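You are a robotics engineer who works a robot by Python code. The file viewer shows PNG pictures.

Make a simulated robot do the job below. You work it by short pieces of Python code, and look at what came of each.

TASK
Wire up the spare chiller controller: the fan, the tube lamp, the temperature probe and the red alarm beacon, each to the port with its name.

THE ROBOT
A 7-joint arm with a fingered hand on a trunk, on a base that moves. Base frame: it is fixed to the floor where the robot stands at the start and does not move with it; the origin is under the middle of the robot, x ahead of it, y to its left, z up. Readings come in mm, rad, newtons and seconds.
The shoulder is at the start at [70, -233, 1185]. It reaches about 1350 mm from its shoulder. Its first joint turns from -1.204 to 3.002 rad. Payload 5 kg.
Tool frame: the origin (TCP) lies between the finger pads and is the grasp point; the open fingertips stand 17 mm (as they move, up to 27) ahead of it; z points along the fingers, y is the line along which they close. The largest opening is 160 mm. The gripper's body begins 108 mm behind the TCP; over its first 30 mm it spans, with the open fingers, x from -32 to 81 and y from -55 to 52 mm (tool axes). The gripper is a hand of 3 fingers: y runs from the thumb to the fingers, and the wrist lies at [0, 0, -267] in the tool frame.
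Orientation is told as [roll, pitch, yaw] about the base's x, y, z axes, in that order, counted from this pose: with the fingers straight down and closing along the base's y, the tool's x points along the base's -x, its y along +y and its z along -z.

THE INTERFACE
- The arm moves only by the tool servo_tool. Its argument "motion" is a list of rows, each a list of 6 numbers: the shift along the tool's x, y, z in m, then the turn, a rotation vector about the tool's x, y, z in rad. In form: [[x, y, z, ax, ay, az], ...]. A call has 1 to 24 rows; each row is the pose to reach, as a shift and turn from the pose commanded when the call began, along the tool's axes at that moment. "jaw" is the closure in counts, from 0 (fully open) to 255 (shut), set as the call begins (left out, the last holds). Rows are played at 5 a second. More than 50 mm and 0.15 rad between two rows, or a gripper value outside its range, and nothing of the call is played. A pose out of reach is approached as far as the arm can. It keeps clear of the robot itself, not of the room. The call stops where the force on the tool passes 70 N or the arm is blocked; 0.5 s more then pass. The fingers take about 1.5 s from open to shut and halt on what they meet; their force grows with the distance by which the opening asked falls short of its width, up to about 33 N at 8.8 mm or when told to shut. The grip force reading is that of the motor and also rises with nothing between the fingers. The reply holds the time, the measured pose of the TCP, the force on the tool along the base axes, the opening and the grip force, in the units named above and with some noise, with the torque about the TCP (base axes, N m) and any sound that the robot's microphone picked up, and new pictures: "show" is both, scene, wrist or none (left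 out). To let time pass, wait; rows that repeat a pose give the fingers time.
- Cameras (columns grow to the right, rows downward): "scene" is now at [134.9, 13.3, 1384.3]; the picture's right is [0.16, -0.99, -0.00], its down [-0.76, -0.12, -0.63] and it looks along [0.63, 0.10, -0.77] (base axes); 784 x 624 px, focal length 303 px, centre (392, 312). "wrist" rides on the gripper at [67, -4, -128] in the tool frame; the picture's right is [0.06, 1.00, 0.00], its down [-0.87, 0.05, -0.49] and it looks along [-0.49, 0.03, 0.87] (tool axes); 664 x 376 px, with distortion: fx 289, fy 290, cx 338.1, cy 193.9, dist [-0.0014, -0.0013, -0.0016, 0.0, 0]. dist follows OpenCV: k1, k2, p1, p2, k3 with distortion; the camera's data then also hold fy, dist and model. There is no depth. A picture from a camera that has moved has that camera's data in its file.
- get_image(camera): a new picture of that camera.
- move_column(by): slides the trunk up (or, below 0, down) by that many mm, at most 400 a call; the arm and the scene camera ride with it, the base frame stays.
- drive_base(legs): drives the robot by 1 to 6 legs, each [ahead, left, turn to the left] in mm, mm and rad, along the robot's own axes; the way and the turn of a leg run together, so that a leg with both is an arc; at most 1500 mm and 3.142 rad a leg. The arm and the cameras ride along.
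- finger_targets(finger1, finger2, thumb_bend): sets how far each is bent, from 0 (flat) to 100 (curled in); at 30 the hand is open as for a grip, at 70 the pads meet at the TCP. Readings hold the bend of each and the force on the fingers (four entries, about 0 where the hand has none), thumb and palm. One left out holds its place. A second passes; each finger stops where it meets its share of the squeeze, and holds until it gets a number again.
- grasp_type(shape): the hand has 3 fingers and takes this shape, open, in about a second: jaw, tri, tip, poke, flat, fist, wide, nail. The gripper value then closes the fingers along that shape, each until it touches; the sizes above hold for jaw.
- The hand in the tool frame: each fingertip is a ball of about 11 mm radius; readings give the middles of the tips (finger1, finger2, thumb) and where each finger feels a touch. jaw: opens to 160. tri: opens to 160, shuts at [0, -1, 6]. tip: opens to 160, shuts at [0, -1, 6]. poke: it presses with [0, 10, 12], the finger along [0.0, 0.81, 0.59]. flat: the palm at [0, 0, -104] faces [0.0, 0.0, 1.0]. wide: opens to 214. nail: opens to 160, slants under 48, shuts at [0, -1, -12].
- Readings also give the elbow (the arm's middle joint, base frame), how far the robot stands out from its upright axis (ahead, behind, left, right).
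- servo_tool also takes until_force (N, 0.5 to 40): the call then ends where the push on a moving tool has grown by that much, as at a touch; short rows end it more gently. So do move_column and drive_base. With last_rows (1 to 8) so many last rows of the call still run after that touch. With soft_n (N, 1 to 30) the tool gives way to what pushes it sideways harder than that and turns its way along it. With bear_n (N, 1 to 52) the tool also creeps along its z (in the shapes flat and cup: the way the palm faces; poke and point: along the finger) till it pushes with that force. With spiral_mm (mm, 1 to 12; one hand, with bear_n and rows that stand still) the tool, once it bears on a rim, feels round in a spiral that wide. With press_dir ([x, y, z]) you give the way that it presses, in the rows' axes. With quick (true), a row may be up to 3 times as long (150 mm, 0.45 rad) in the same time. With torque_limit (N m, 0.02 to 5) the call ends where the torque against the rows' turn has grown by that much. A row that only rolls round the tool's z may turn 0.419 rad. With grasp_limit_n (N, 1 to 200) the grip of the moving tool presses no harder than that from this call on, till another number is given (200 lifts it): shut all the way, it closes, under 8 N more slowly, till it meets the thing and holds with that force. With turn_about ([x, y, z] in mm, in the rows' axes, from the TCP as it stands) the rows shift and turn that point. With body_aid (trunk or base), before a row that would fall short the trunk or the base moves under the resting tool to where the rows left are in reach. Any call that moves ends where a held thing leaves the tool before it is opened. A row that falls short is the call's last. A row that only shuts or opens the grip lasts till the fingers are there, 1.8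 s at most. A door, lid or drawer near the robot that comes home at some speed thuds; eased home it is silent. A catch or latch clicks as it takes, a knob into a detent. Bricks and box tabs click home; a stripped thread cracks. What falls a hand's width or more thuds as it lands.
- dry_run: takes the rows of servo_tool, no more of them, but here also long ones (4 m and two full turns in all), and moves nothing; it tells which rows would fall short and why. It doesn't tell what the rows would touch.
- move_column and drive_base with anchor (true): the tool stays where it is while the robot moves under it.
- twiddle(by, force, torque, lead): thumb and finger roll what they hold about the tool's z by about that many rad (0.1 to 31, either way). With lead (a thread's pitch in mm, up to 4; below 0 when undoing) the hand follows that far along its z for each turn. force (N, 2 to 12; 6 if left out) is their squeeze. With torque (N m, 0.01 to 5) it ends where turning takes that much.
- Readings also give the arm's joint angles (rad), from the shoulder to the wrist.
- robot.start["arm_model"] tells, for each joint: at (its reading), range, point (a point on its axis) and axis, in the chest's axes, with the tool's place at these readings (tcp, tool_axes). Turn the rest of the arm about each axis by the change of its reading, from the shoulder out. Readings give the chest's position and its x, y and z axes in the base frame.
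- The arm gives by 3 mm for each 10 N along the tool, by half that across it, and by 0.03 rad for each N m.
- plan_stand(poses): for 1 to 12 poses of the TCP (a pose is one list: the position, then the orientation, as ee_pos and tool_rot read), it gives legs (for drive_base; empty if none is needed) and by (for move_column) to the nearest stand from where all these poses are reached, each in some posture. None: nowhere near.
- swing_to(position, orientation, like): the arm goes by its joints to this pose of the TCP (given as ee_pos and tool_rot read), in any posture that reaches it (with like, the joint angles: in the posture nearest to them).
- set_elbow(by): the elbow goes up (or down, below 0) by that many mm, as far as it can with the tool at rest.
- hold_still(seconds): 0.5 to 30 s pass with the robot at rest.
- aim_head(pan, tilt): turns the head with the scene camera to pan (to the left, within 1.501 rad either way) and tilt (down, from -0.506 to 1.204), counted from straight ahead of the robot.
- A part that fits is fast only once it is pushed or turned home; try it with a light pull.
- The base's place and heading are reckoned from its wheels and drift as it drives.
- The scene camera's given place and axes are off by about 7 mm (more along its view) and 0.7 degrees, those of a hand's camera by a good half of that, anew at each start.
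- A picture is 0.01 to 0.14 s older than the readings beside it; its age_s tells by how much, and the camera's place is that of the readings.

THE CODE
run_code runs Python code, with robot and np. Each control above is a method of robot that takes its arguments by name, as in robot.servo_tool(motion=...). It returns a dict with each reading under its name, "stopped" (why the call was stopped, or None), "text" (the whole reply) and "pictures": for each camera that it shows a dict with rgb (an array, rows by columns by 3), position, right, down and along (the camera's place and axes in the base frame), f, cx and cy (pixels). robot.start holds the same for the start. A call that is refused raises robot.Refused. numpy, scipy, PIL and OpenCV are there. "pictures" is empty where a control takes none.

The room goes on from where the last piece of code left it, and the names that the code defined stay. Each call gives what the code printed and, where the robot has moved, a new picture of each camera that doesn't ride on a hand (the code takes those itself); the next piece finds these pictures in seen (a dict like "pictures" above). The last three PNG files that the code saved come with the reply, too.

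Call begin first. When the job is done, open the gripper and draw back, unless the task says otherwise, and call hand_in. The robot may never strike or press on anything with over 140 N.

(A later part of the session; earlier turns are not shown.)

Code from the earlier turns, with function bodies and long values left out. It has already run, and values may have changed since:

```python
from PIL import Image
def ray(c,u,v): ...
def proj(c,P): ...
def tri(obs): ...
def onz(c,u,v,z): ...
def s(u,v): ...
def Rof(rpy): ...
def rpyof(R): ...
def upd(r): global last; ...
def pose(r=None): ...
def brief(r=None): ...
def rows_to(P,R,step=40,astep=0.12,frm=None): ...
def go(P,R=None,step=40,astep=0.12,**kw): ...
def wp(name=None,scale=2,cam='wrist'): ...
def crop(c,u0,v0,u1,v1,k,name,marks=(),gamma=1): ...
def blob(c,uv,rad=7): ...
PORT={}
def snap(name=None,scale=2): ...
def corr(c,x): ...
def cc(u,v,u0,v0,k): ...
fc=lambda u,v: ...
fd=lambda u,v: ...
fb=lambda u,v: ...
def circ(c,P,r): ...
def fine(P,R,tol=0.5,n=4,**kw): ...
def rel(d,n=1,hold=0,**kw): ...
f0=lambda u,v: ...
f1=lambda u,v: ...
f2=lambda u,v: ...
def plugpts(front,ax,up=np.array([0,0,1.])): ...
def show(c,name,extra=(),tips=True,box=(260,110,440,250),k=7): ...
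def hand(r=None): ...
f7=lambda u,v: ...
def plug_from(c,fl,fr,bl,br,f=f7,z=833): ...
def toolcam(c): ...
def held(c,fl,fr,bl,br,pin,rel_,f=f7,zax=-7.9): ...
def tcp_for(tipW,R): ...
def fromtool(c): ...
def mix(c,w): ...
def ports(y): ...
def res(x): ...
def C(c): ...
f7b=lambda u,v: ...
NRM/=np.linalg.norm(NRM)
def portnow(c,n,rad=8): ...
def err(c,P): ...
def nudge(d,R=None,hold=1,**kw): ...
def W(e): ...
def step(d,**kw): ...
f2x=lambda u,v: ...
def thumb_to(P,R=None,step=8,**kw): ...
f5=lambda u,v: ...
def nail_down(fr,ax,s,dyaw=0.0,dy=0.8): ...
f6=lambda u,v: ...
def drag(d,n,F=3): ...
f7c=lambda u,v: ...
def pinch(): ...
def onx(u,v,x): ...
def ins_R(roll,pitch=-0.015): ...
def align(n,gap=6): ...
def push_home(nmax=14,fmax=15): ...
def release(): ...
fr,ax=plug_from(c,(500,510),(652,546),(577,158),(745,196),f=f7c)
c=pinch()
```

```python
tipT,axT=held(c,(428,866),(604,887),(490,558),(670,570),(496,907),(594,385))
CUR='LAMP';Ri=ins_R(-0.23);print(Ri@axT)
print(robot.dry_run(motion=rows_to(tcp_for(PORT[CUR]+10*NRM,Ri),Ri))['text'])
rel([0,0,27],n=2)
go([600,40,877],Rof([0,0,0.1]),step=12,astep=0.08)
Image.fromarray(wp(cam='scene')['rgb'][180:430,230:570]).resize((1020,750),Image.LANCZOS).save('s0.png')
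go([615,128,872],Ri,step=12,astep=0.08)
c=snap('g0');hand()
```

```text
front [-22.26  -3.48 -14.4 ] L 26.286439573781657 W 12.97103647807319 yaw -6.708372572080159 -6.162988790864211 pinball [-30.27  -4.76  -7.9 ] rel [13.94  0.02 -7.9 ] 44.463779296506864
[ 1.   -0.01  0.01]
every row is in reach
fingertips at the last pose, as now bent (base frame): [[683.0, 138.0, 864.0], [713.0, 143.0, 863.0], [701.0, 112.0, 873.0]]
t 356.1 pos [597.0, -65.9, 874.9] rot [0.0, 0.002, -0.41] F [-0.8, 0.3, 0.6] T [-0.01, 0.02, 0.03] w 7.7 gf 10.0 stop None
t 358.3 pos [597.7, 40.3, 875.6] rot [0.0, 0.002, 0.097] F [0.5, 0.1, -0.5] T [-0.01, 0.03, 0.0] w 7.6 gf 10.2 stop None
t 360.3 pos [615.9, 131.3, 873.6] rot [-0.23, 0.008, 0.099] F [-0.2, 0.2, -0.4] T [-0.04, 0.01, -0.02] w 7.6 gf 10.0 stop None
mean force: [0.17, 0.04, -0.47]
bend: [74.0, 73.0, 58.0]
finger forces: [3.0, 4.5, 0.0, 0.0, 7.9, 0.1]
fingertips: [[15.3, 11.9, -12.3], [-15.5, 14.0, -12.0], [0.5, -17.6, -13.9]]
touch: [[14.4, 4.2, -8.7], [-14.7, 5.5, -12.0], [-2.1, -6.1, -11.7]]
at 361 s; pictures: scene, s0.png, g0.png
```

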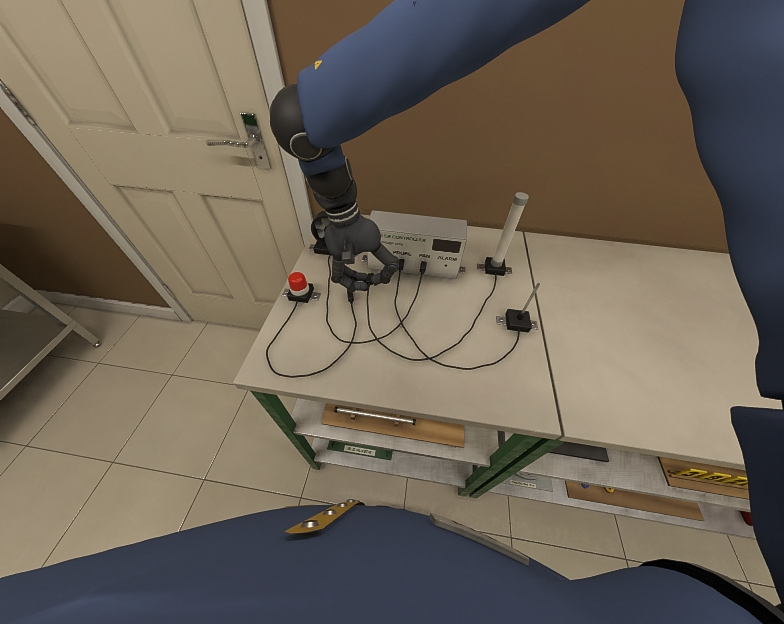

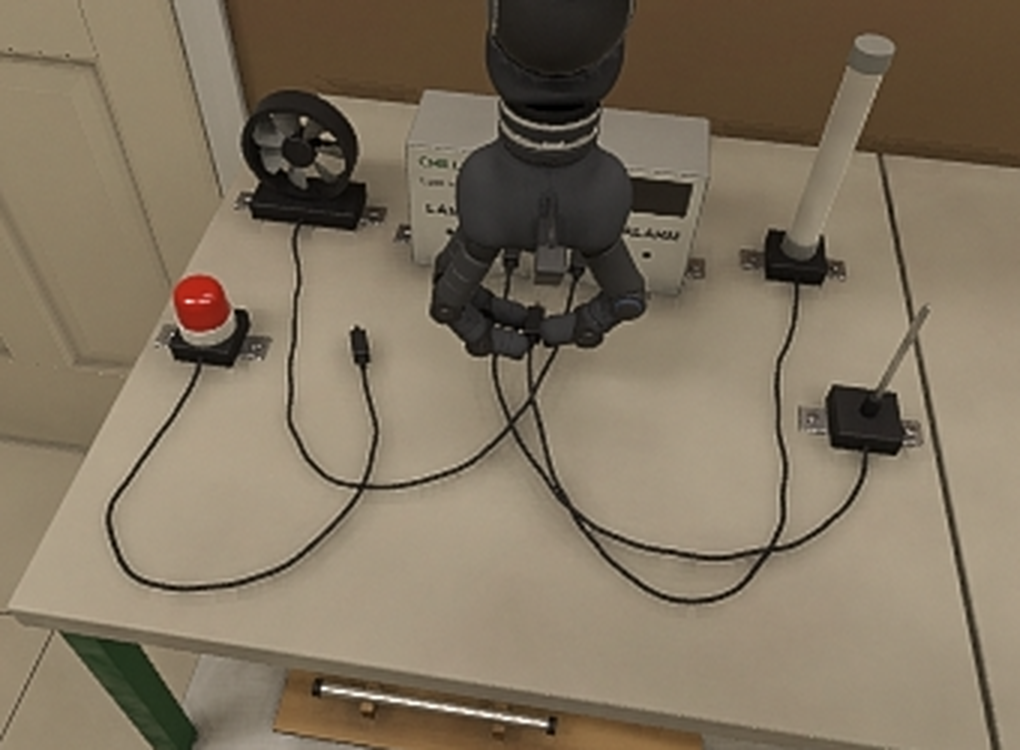

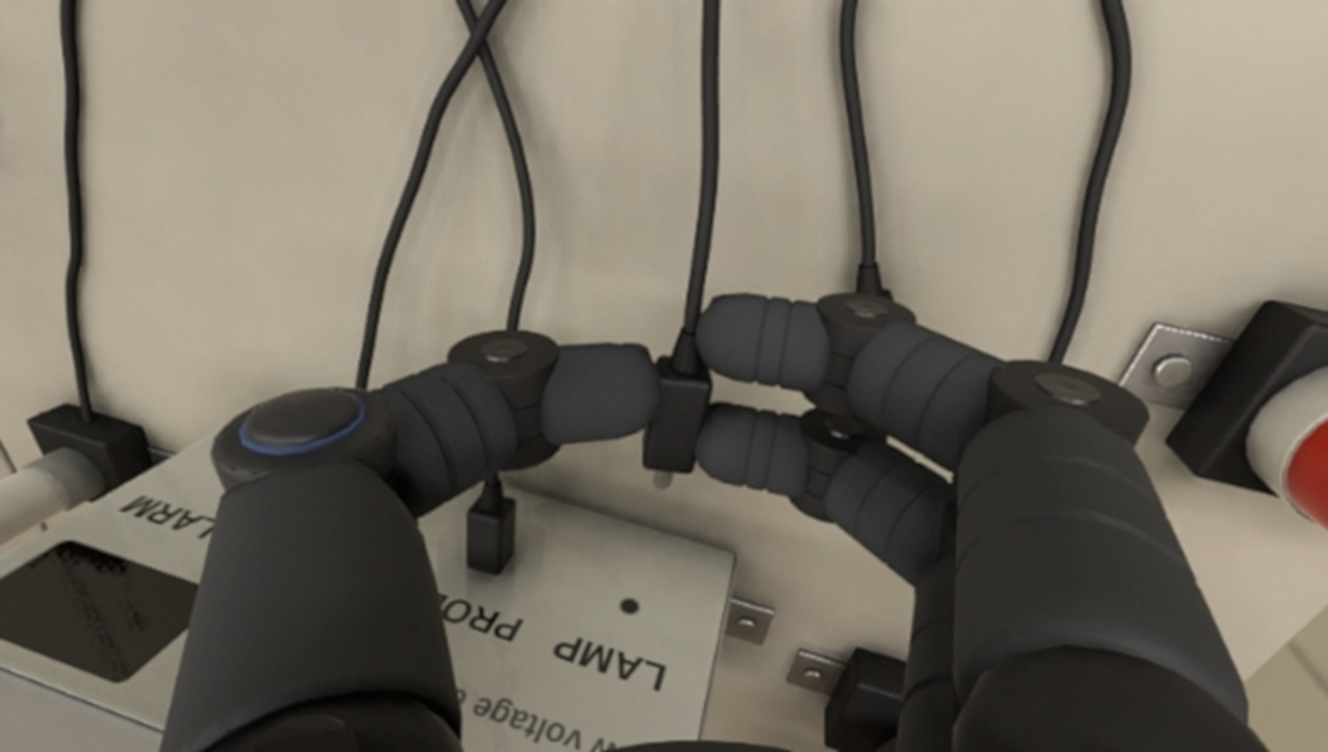

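```python
go(tcp_for(PORT[CUR]-25*NRM+[0,0,3],Ri),Ri,step=12)
go(tcp_for(PORT[CUR]-12*NRM,Ri),Ri,step=7)
c=align(CUR);hand()
```

```text
t 365.9 pos [666.1, 121.7, 858.3] rot [-0.229, 0.011, 0.099] F [0.3, -0.6, -0.1] T [-0.01, -0.01, 0.01] w 7.6 gf 9.9 stop None
t 366.7 pos [679.3, 126.9, 854.2] rot [-0.229, 0.011, 0.099] F [0.2, 0.4, -0.3] T [0.01, 0.03, 0.01] w 7.6 gf 10.2 stop None
[723.94 124.42 862.64] [-11.98   2.35   0.17] [679.2, 126.8, 854.3] [-0.229, 0.01, 0.099]
[723.93 123.94 863.66] [-6.05  0.42  0.25] [685.1, 124.3, 855.4] [-0.229, 0.01, 0.099]
[723.93 123.78 862.48] [-5.83 -0.61 -0.17] [685.3, 123.1, 853.8] [-0.229, 0.01, 0.099]
[723.93 123.76 862.47] [-5.83 -0.59 -0.16] [685.3, 123.1, 853.8] [-0.229, 0.01, 0.099]
[723.92 123.6  863.21] [-6.65  0.66  0.3 ] [684.5, 124.2, 855.0] [-0.229, 0.01, 0.099]
[723.92 123.54 863.2 ] [-6.64  0.62  0.31] [684.5, 124.1, 855.0] [-0.229, 0.01, 0.099]
bend: [74.0, 73.0, 58.0]
finger forces: [3.0, 4.5, 0.0, 0.0, 7.8, 0.0]
fingertips: [[15.3, 11.9, -12.3], [-15.5, 14.0, -12.0], [0.5, -17.6, -13.9]]
touch: [[13.5, 4.2, -9.4], [-14.1, 5.2, -11.6], [-1.6, -7.4, -11.3]]
at 374 s; pictures: scene, c1.png
```

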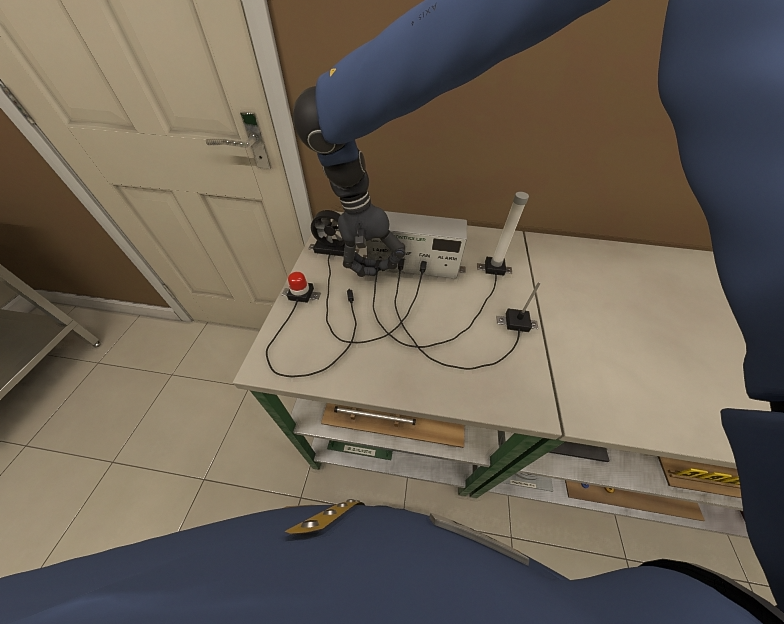

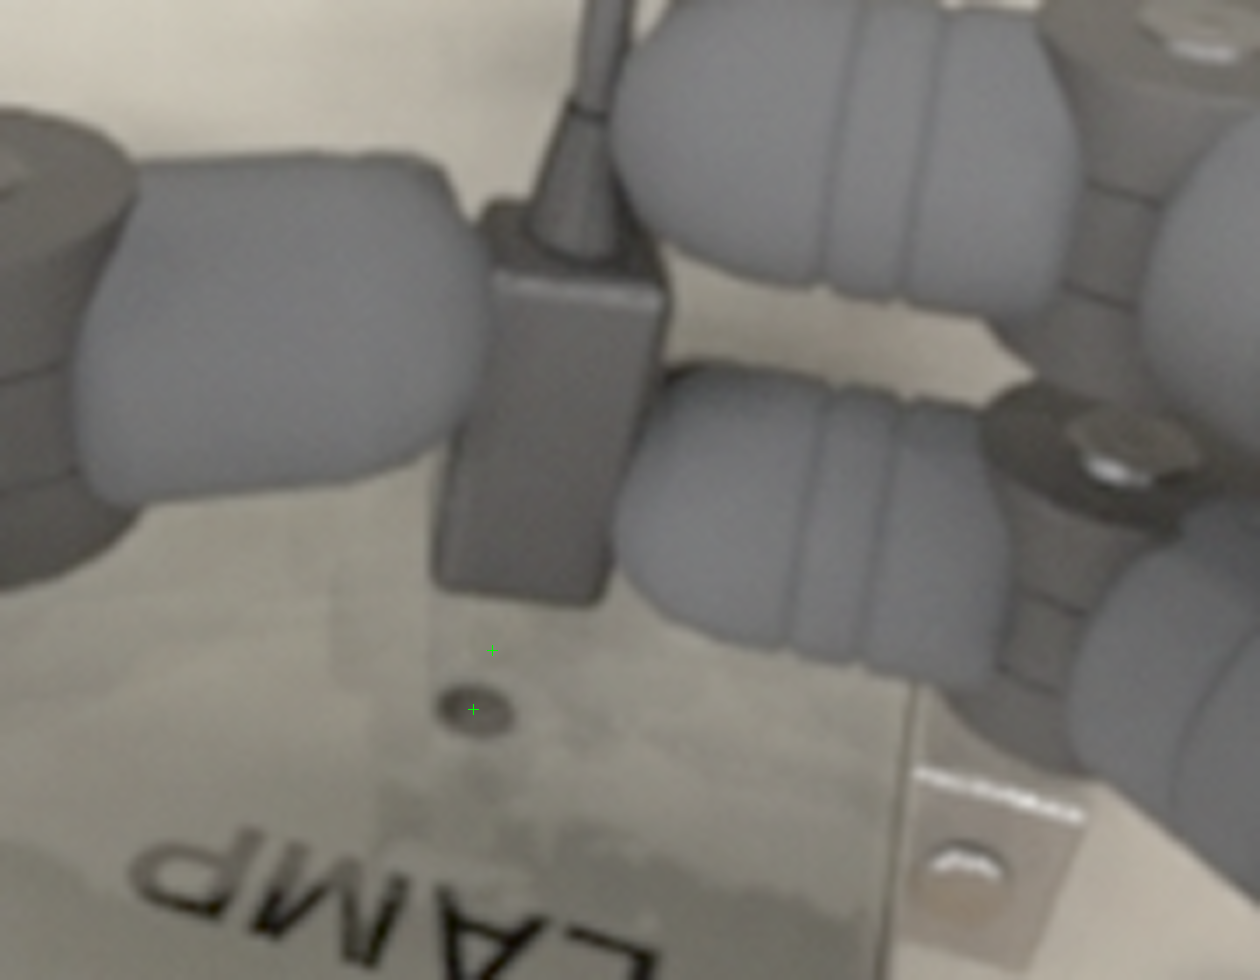

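```python
rel(10*NRM,n=10,until_force=3); hand()
c=snap();hand();print(err(c,PORT[CUR]))
show(c,'c1',[c['p']+c['R']@tipT],tips=False,box=(260,150,440,290))
```

```text
t 376.2 pos [691.0, 123.7, 853.6] rot [-0.229, 0.01, 0.099] F [0.9, 0.5, -0.2] T [-0.02, -0.03, -0.01] w 7.5 gf 10.2 stop stopped in row 8: the force on the tool changed by as much as was asked; the commanded pose now lies on the row's line, as far along as the tool got
bend: [74.0, 73.0, 59.0]
finger forces: [2.7, 5.0, 0.0, 0.1, 7.9, 0.0]
fingertips: [[15.3, 11.9, -12.3], [-15.5, 14.0, -12.0], [0.5, -17.6, -13.9]]
touch: [[14.1, 4.5, -8.2], [-14.1, 6.6, -12.6], [-2.1, -6.6, -11.0]]
mean force: [0.64, 0.57, -0.13]
bend: [74.0, 73.0, 59.0]
finger forces: [2.8, 5.0, 0.0, 0.0, 8.0, 0.0]
fingertips: [[15.3, 11.9, -12.3], [-15.5, 14.0, -12.0], [0.5, -17.6, -13.9]]
touch: [[13.9, 4.8, -9.5], [-14.4, 6.3, -11.4], [-1.4, -7.4, -10.6]]
[-0.14 -0.48 -1.85]
at 377 s; pictures: scene, c1.png
```

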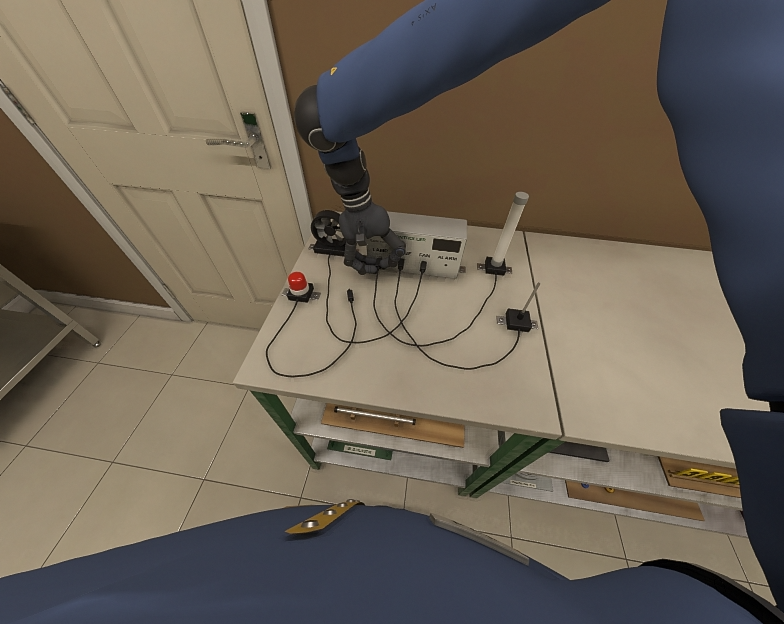

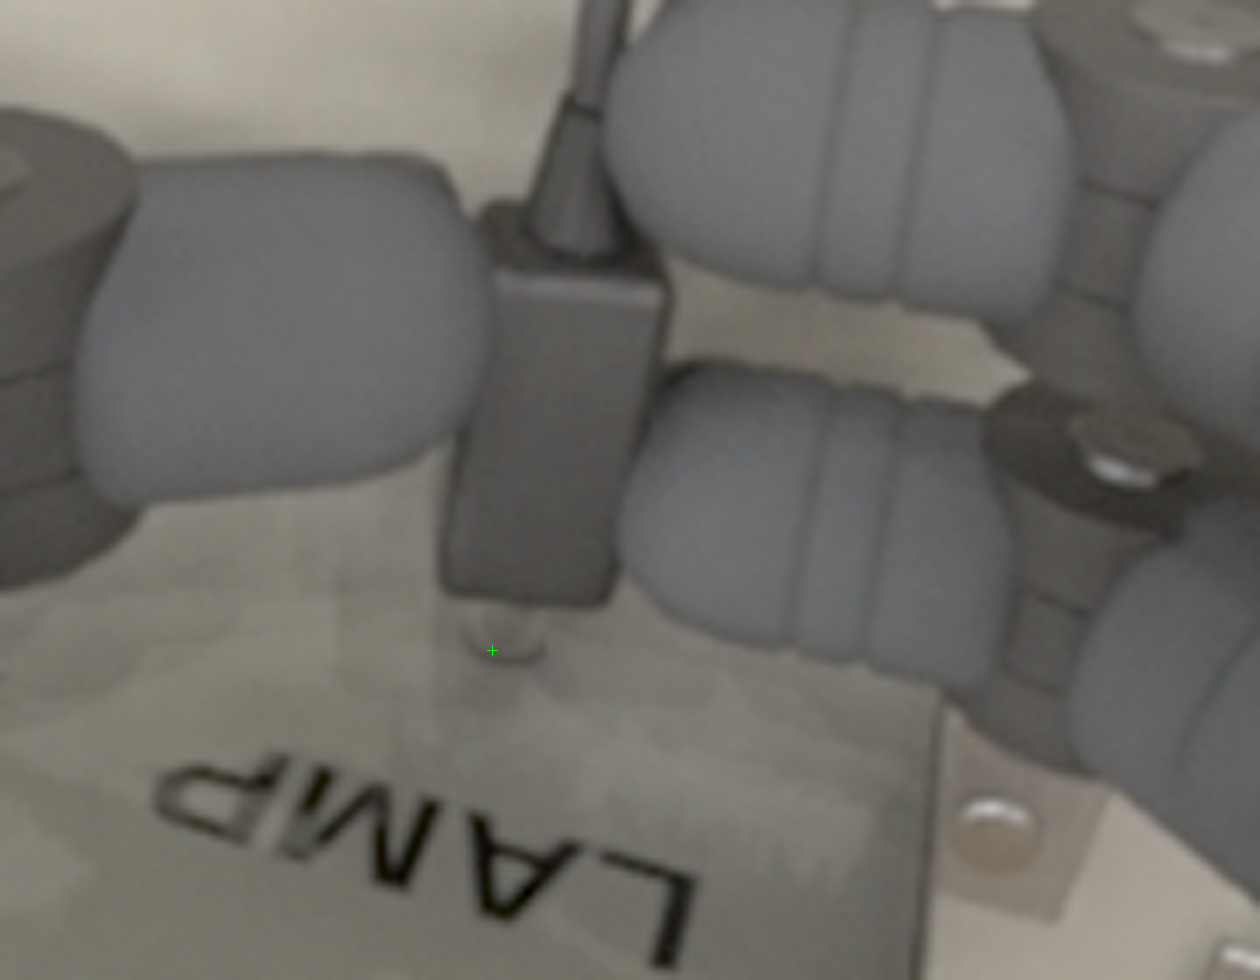

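```python
step([0.3,0.4,0])
push_home(nmax=16)
```

```text
depth 2.0 lat -2.2 z -0.4 F [-1.03 -0.01 -0.7 ] T [0.03, 0.0, -0.03] ff [3.2, 4.8, 0.0, 0.1, 7.9, 0.0] 7.4  []
depth 2.1 lat -2.4 z -0.4 F [-2.42 -0.56 -0.18] T [-0.02, -0.02, -0.04] ff [5.9, 8.4, 0.1, 0.0, 15.5, 0.0] 6.2  []
depth 2.2 lat -2.2 z -0.6 F [-3.   -1.02 -0.34] T [0.02, -0.04, -0.02] ff [5.9, 8.2, 0.1, 0.0, 15.7, 0.0] 6.2  []
depth 3.9 lat -1.4 z -0.7 F [-5.39 -0.71  0.12] T [0.0, -0.09, 0.01] ff [6.0, 8.8, 0.0, 0.0, 16.1, 0.1] 6.2  []
depth 4.2 lat -1.3 z -0.9 F [-7.04 -0.72  0.39] T [-0.02, -0.1, -0.04] ff [6.1, 8.5, 0.0, 0.0, 16.6, 0.0] 6.2  []
depth 3.9 lat -1.1 z -2.2 F [-9.33 -0.66  0.62] T [0.0, -0.11, 0.02] ff [6.1, 9.0, 0.0, 0.0, 16.0, 0.1] 6.2  []
depth 4.2 lat -1.1 z -2.3 F [-10.3    0.3    0.77] T [-0.02, -0.09, 0.02] ff [6.0, 9.2, 0.0, 0.1, 15.8, 0.0] 6.2  []
depth 5.5 lat -1.5 z -0.6 F [-11.8   -1.61   0.22] T [-0.02, -0.07, -0.02] ff [6.6, 8.3, 0.0, 0.1, 16.5, 0.0] 6.1  []
depth 6.1 lat -1.6 z 0.3 F [-10.49   1.07   1.04] T [0.01, -0.12, 0.04] ff [6.8, 9.8, 0.0, 0.0, 15.8, 0.1] 6.1  []
depth 8.6 lat -2.3 z -0.7 F [-9.71  1.18  0.27] T [0.01, -0.07, 0.01] ff [6.6, 9.5, 0.1, 0.1, 15.5, 0.0] 6.1  ['heard: snap']
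depth 8.3 lat -1.0 z -1.1 F [-9.65  0.5   1.38] T [0.0, -0.13, 0.01] ff [6.7, 9.5, 0.1, 0.0, 15.9, 0.1] 6.1  []
depth 8.8 lat -0.9 z -1.2 F [-13.19   0.14   1.31] T [-0.01, -0.11, 0.0] ff [7.0, 9.7, 0.1, 0.0, 16.4, 0.1] 6.1  []
depth 7.7 lat -1.5 z -0.8 F [-17.01  -0.43   1.93] T [0.0, -0.17, 0.0] ff [8.0, 9.5, 0.0, 0.0, 17.2, 0.0] 6.1  []
mean force: [-17.15, -0.55, 2.21]
bend: [74.0, 73.0, 59.0]
finger forces: [8.0, 9.5, 0.0, 0.0, 17.3, 0.1]
fingertips: [[14.9, 11.4, -13.2], [-15.0, 13.3, -12.6], [0.0, -16.7, -13.3]]
touch: [[14.6, 4.3, -9.1], [-14.6, 6.0, -12.0], [-2.6, -6.9, -9.7]]
snapped True
at 386 s; pictures: scene, c1.png
```

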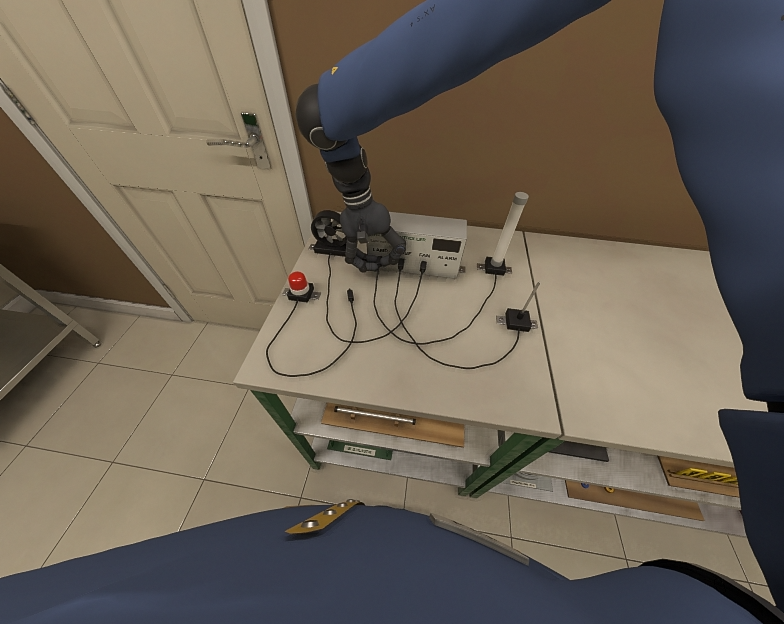

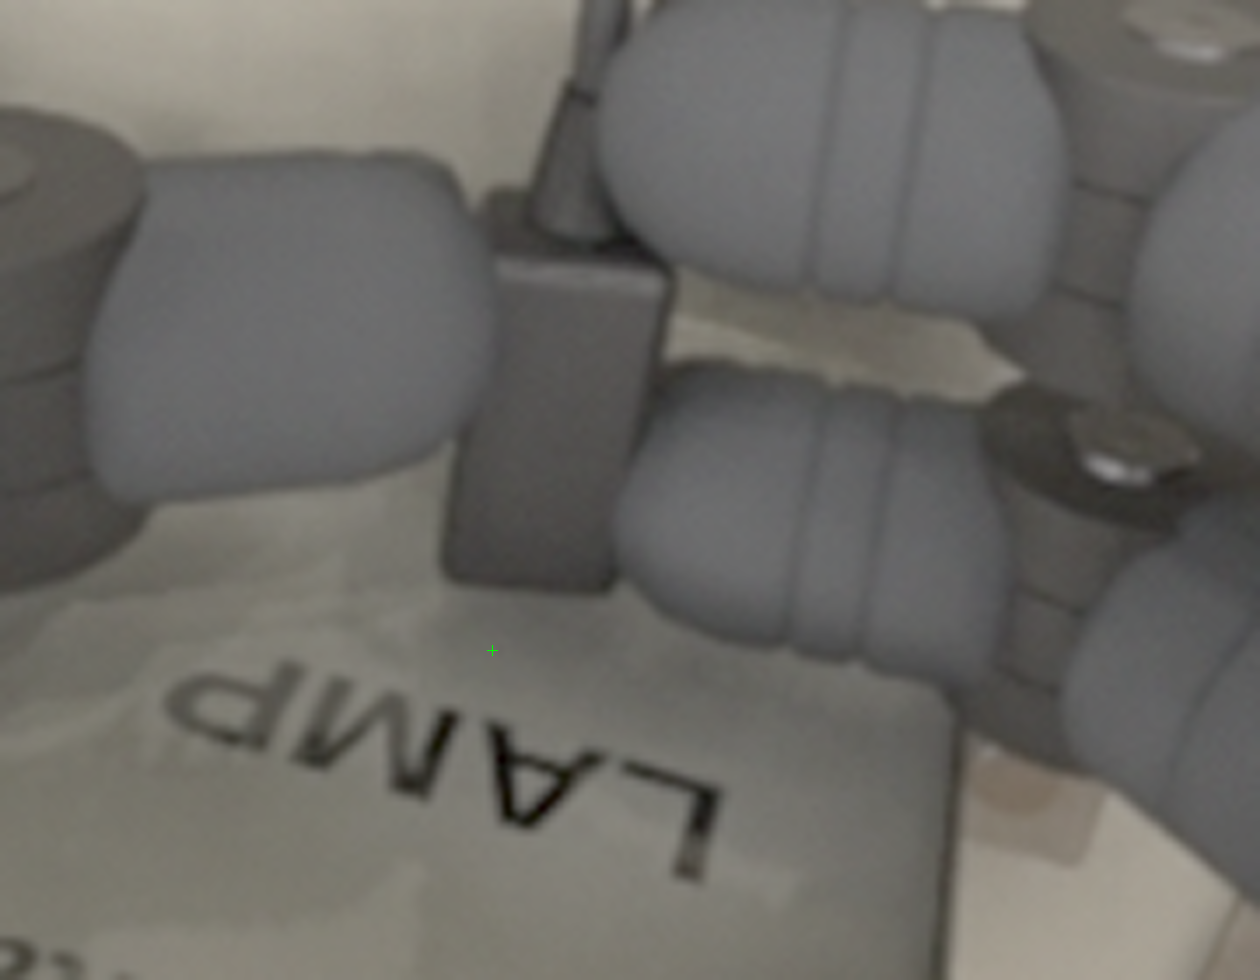

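```python
release()
c=snap('g0')
go([650,165,900],Rof([0,0,0.1]),step=20)
go([638,185,870],Rof([0,0,0.2]),step=20,jaw=212)
c=snap('g1');crop(c,260,40,440,180,7,'c1',gamma=.55)
```

```text
depth 7.7 lat -1.2 z -0.7 F [-15.51  -2.09   2.44] T [0.01, -0.1, -0.04] ff [7.8, 9.1, 0.1, 0.0, 18.5, 0.1] 6.1  []
depth 7.6 lat -1.3 z -0.8 F [-12.12  -0.65   1.78] T [-0.02, -0.09, -0.03] ff [7.9, 9.4, 0.0, 0.0, 17.0, 0.0] 6.1  []
depth 7.5 lat -1.2 z -0.7 F [-8.33 -1.46  1.14] T [0.01, -0.04, -0.02] ff [7.6, 9.1, 0.0, 0.1, 17.5, 0.0] 6.1  []
depth 7.4 lat -1.4 z -0.7 F [-5.7   0.72  1.09] T [0.01, 0.01, -0.04] ff [7.6, 9.5, 0.1, 0.1, 16.1, 0.0] 6.1  []
depth 7.2 lat -1.5 z -0.6 F [-1.88  0.14  0.87] T [-0.01, 0.02, -0.01] ff [7.1, 9.1, 0.0, 0.0, 16.2, 0.1] 6.1  []
depth 7.8 lat -1.4 z 0.3 F [ 2.63  0.73 -0.03] T [-0.03, 0.09, -0.02] ff [6.4, 9.3, 0.0, 0.1, 15.8, 0.0] 6.1  []
depth 7.9 lat -1.2 z 0.3 F [1.32 0.06 0.36] T [0.01, 0.03, -0.04] ff [6.4, 9.2, 0.0, 0.1, 16.4, 0.0] 6.1  []
depth 7.8 lat -1.0 z 0.6 F [1.43 0.38 1.08] T [0.02, 0.04, 0.0] ff [2.7, 4.7, 0.0, 0.1, 6.8, 0.1] 5.8  []
t 394.0 pos [698.7, 123.0, 855.8] rot [-0.226, 0.013, 0.099] F [-0.5, 0.5, 0.6] T [0.03, -0.01, -0.01] w 19.0 gf 0.0 stop None
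mean force: [0.34, 0.32, 0.18]
bend: [70.0, 70.0, 56.0]
finger forces: [0.1, 0.0, 0.0, 0.0, 0.0, 0.0]
fingertips: [[15.3, 21.3, -10.8], [-15.3, 21.1, -10.5], [-0.2, -22.2, -13.5]]
t 394.7 pos [694.8, 122.1, 857.4] rot [-0.226, 0.013, 0.099] F [-0.4, -0.4, -0.2] T [-0.01, -0.02, -0.04] w 19.0 gf 0.1 stop None
t 396.2 pos [689.0, 132.4, 891.7] rot [-0.226, 0.013, 0.099] F [0.5, -0.3, -0.6] T [0.01, -0.02, 0.01] w 19.0 gf 0.2 stop None
t 397.8 pos [651.5, 163.8, 898.4] rot [0.0, 0.001, 0.092] F [-0.6, 0.0, -0.4] T [0.0, -0.02, -0.01] w 19.2 gf 0.1 stop None
t 398.7 pos [635.2, 183.4, 870.1] rot [0.001, 0.005, 0.205] F [0.4, 1.1, 0.2] T [-0.05, 0.0, 0.01] w 24.4 gf 0.1 stop None
at 399 s; pictures: scene, g0.png, g1.png, c1.png
```

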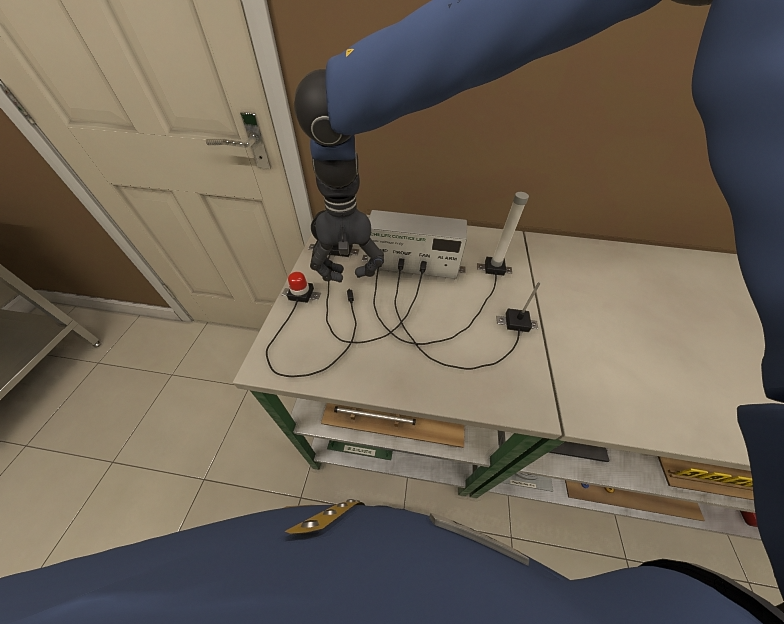

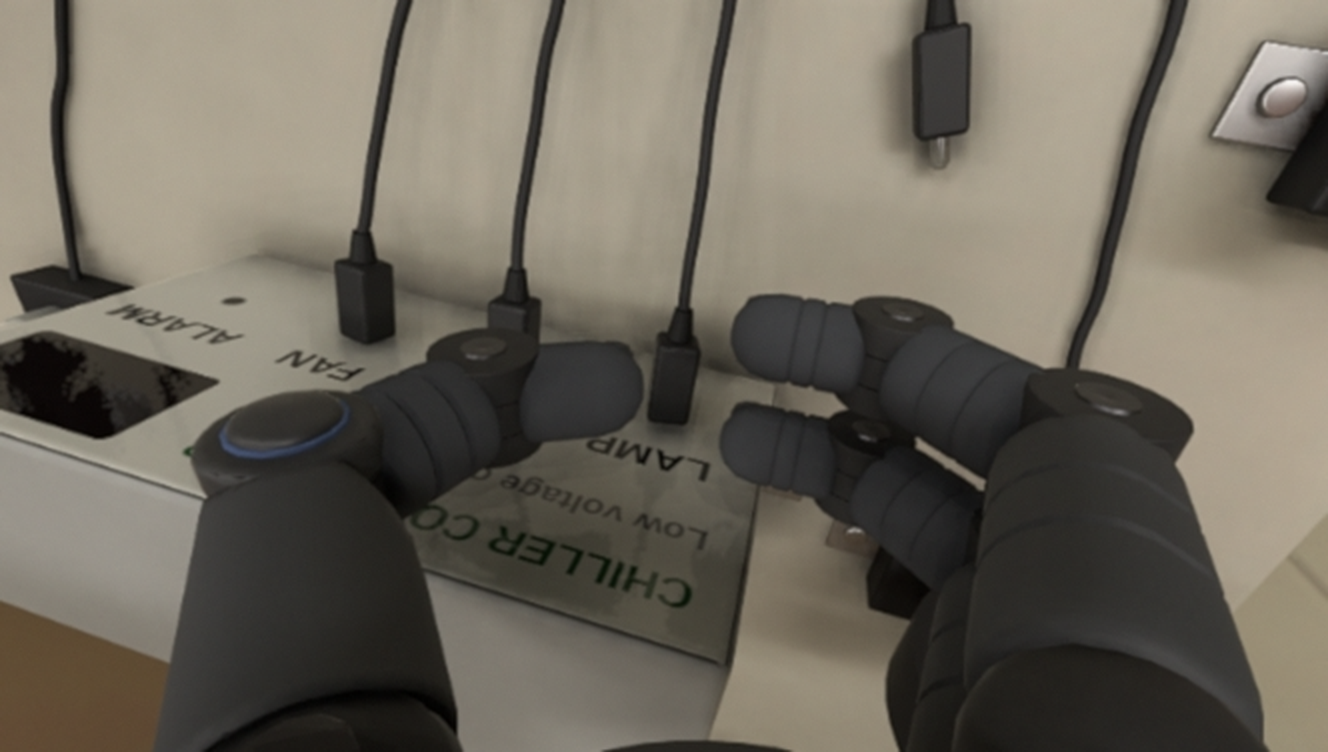

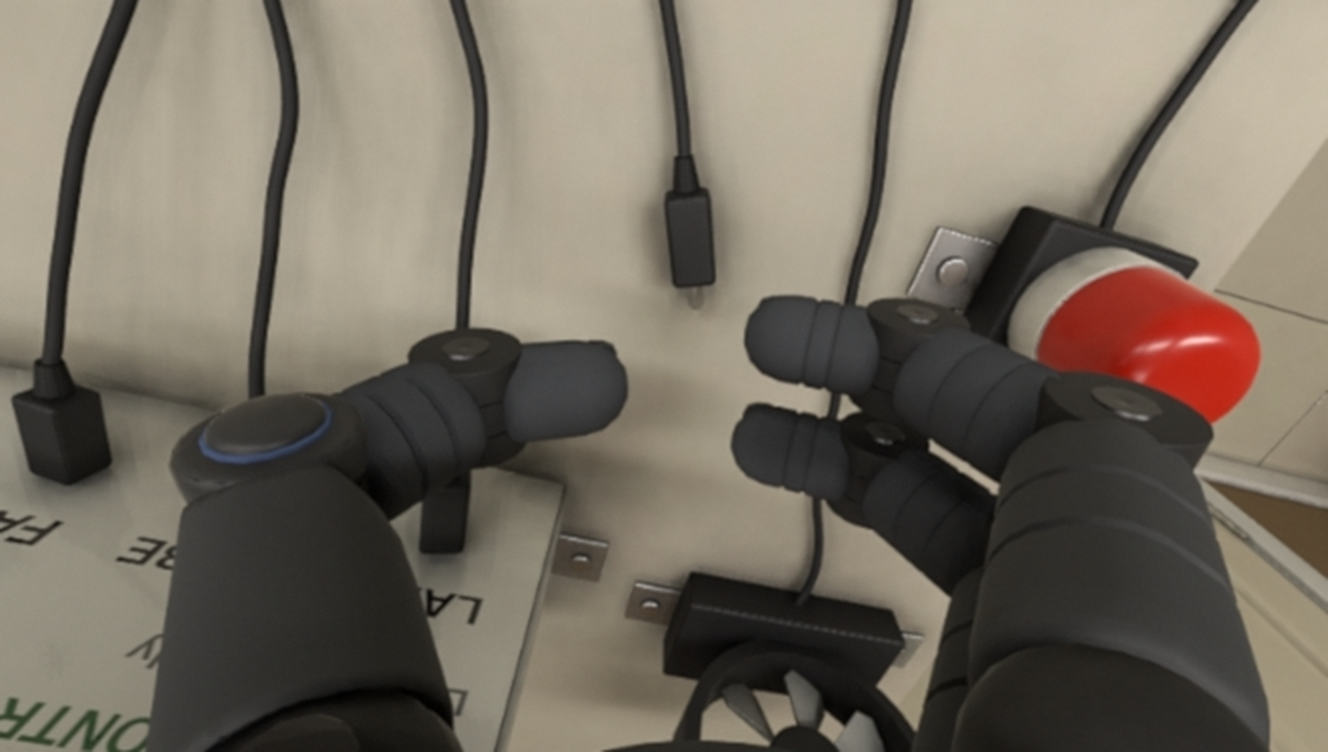

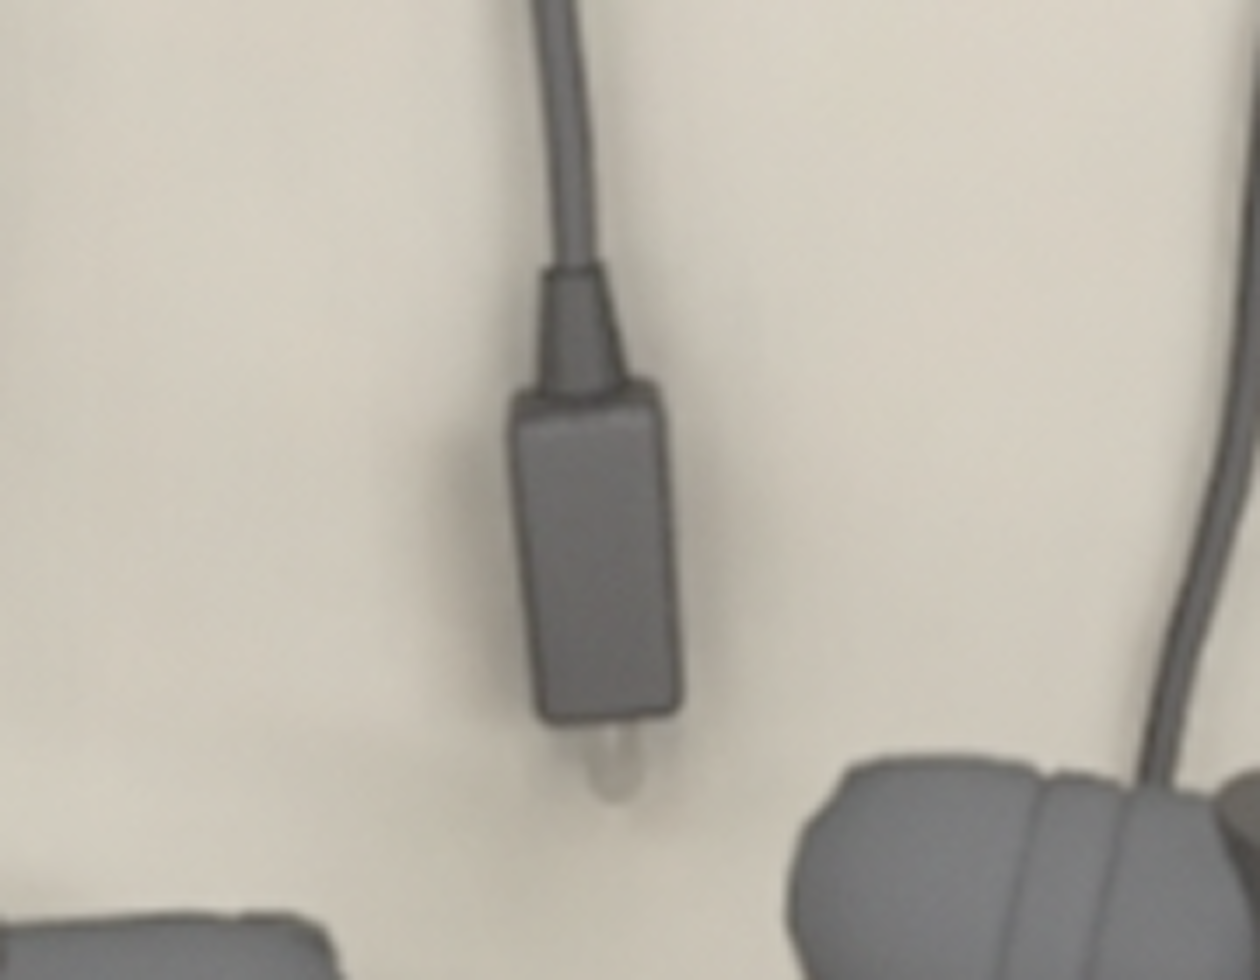

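```python
fr,ax=plug_from(c,(536,728),(686,716),(505,420),(667,402),f=f7c)
upd(robot.servo_tool(motion=[[0]*6]*2,jaw=219))
g,R=nail_down(fr,ax,-23.2,0.12,dy=0.3)
rel([0,0,-21],n=16,until_force=2.5); hand()
c=snap('g0');show(c,'c1',tips=False)
```

```text
front [626.69 184.89 826.5 ] yaw 20.100824226151225 L 26.361370769232725 W 13.17997825336778
t 401.1 pos [606.6, 177.7, 861.4] rot [-0.002, -0.005, 0.472] F [0.3, -0.5, -0.1] T [0.03, 0.03, 0.0] w 22.0 gf 0.1 stop None
t 401.9 pos [604.7, 177.3, 836.6] rot [-0.003, -0.004, 0.472] F [0.0, -0.3, -0.6] T [0.0, 0.0, 0.0] w 22.0 gf 0.1 stop None
t 405.7 pos [604.1, 176.6, 818.3] rot [-0.003, -0.004, 0.472] F [0.0, 0.1, -0.1] T [0.03, 0.01, 0.01] w 22.0 gf 0.0 stop stopped in row 16: the force on the tool changed by as much as was asked; the commanded pose now lies on the row's line, as far along as the tool got
bend: [70.0, 70.0, 55.0]
finger forces: [0.5, 0.0, 0.1, 0.0, 0.0, 0.0]
fingertips: [[14.9, 22.6, -11.3], [-15.0, 21.8, -10.8], [-0.2, -23.3, -13.5]]
touch: [[19.0, 18.1, -0.3], -, -]
at 406 s; pictures: scene, g0.png, c1.png
```

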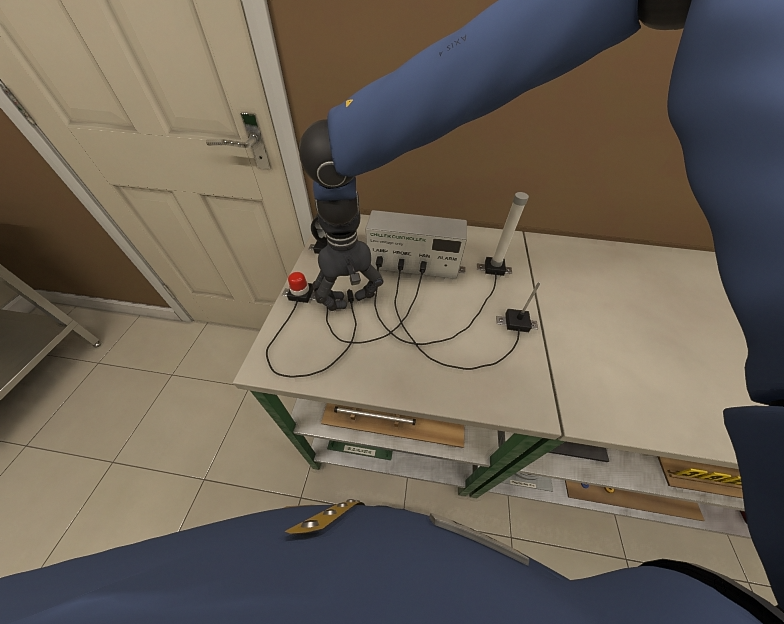

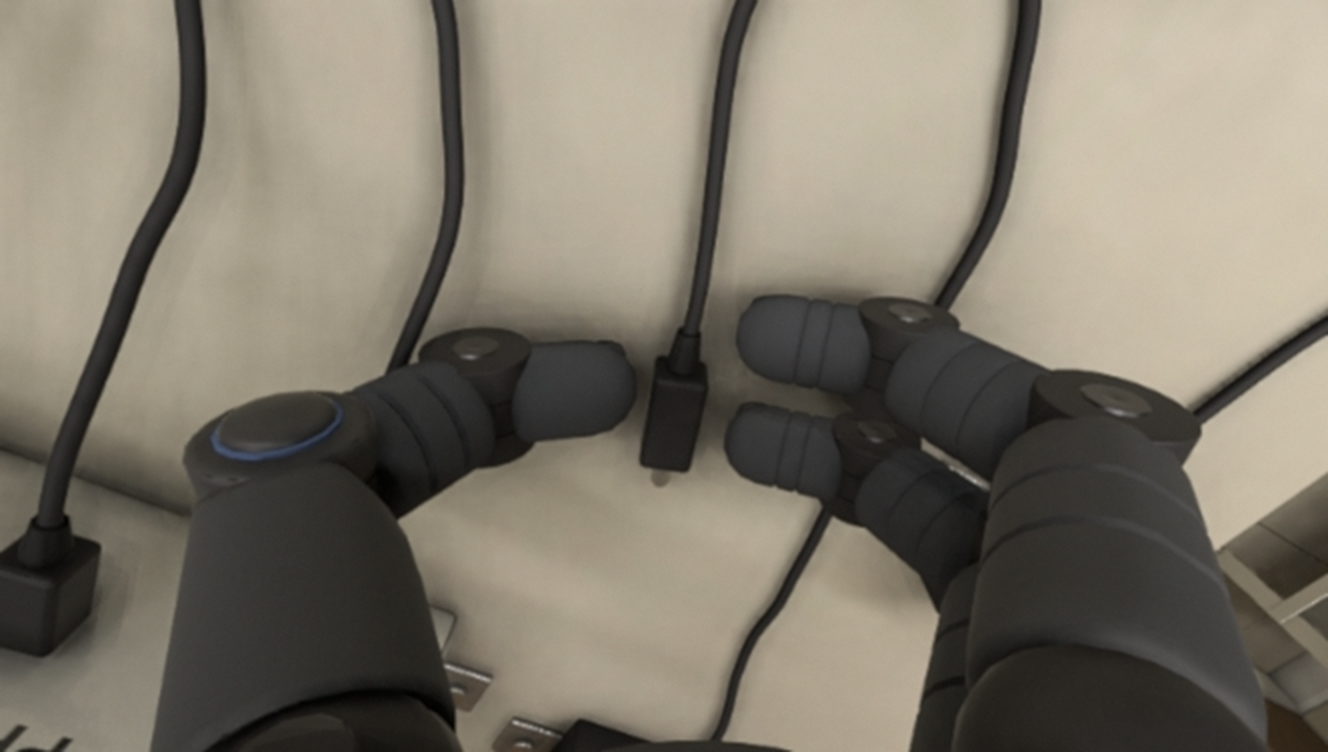

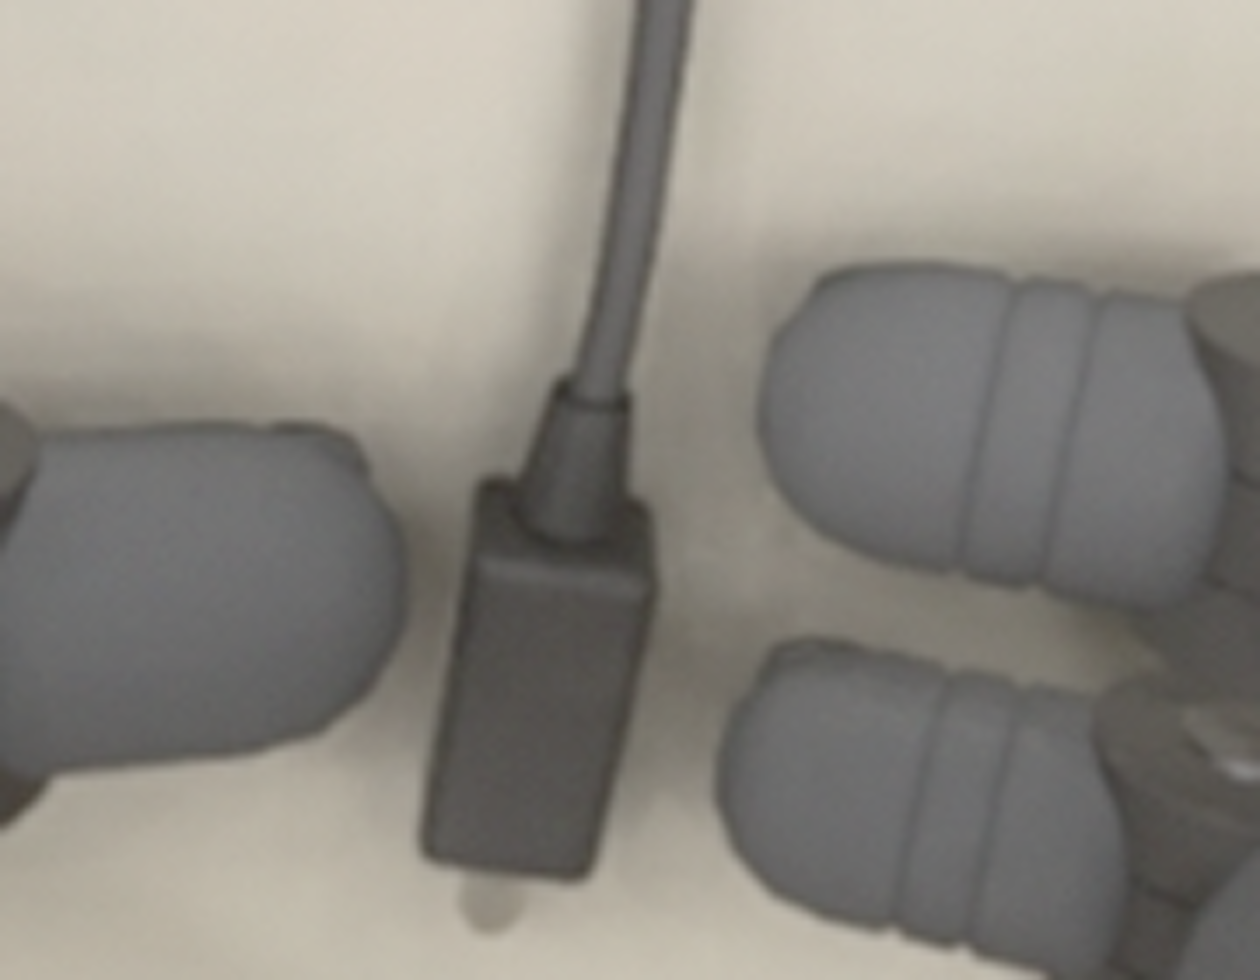

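```python
c=pinch()
```

```text
t 409.6 pos [604.0, 176.9, 817.8] rot [-0.003, -0.006, 0.472] F [0.2, -0.4, 1.8] T [0.07, -0.01, -0.04] w 7.8 gf 4.7 stop None
mean force: [0.55, 0.21, 2.25]
bend: [73.0, 73.0, 58.0]
finger forces: [2.0, 4.2, 0.0, 0.0, 5.6, 0.0]
fingertips: [[15.0, 12.6, -11.2], [-15.6, 13.1, -12.2], [0.2, -17.0, -12.6]]
touch: [[13.0, 6.5, -7.8], [-14.0, 7.4, -8.8], [-1.3, -8.1, -12.8]]
t 410.3 pos [603.5, 178.4, 816.8] rot [-0.003, -0.006, 0.472] F [1.5, -0.1, 1.9] T [0.04, 0.01, 0.02] w 7.2 gf 9.5 stop None
t 412.4 pos [605.1, 179.5, 849.3] rot [-0.003, -0.006, 0.472] F [-0.5, -0.1, 0.9] T [-0.01, -0.02, 0.02] w 6.9 gf 10.0 stop None
mean force: [-0.09, 0.13, -0.28]
bend: [73.0, 73.0, 59.0]
finger forces: [2.8, 4.7, 0.0, 0.1, 8.3, 0.1]
fingertips: [[15.7, 11.9, -11.7], [-14.4, 13.3, -11.0], [-0.6, -17.1, -13.4]]
touch: [[13.3, 3.4, -8.9], [-14.3, 4.9, -12.5], [-1.7, -7.3, -10.5]]
at 413 s; pictures: scene, c1.png, c2.png
```

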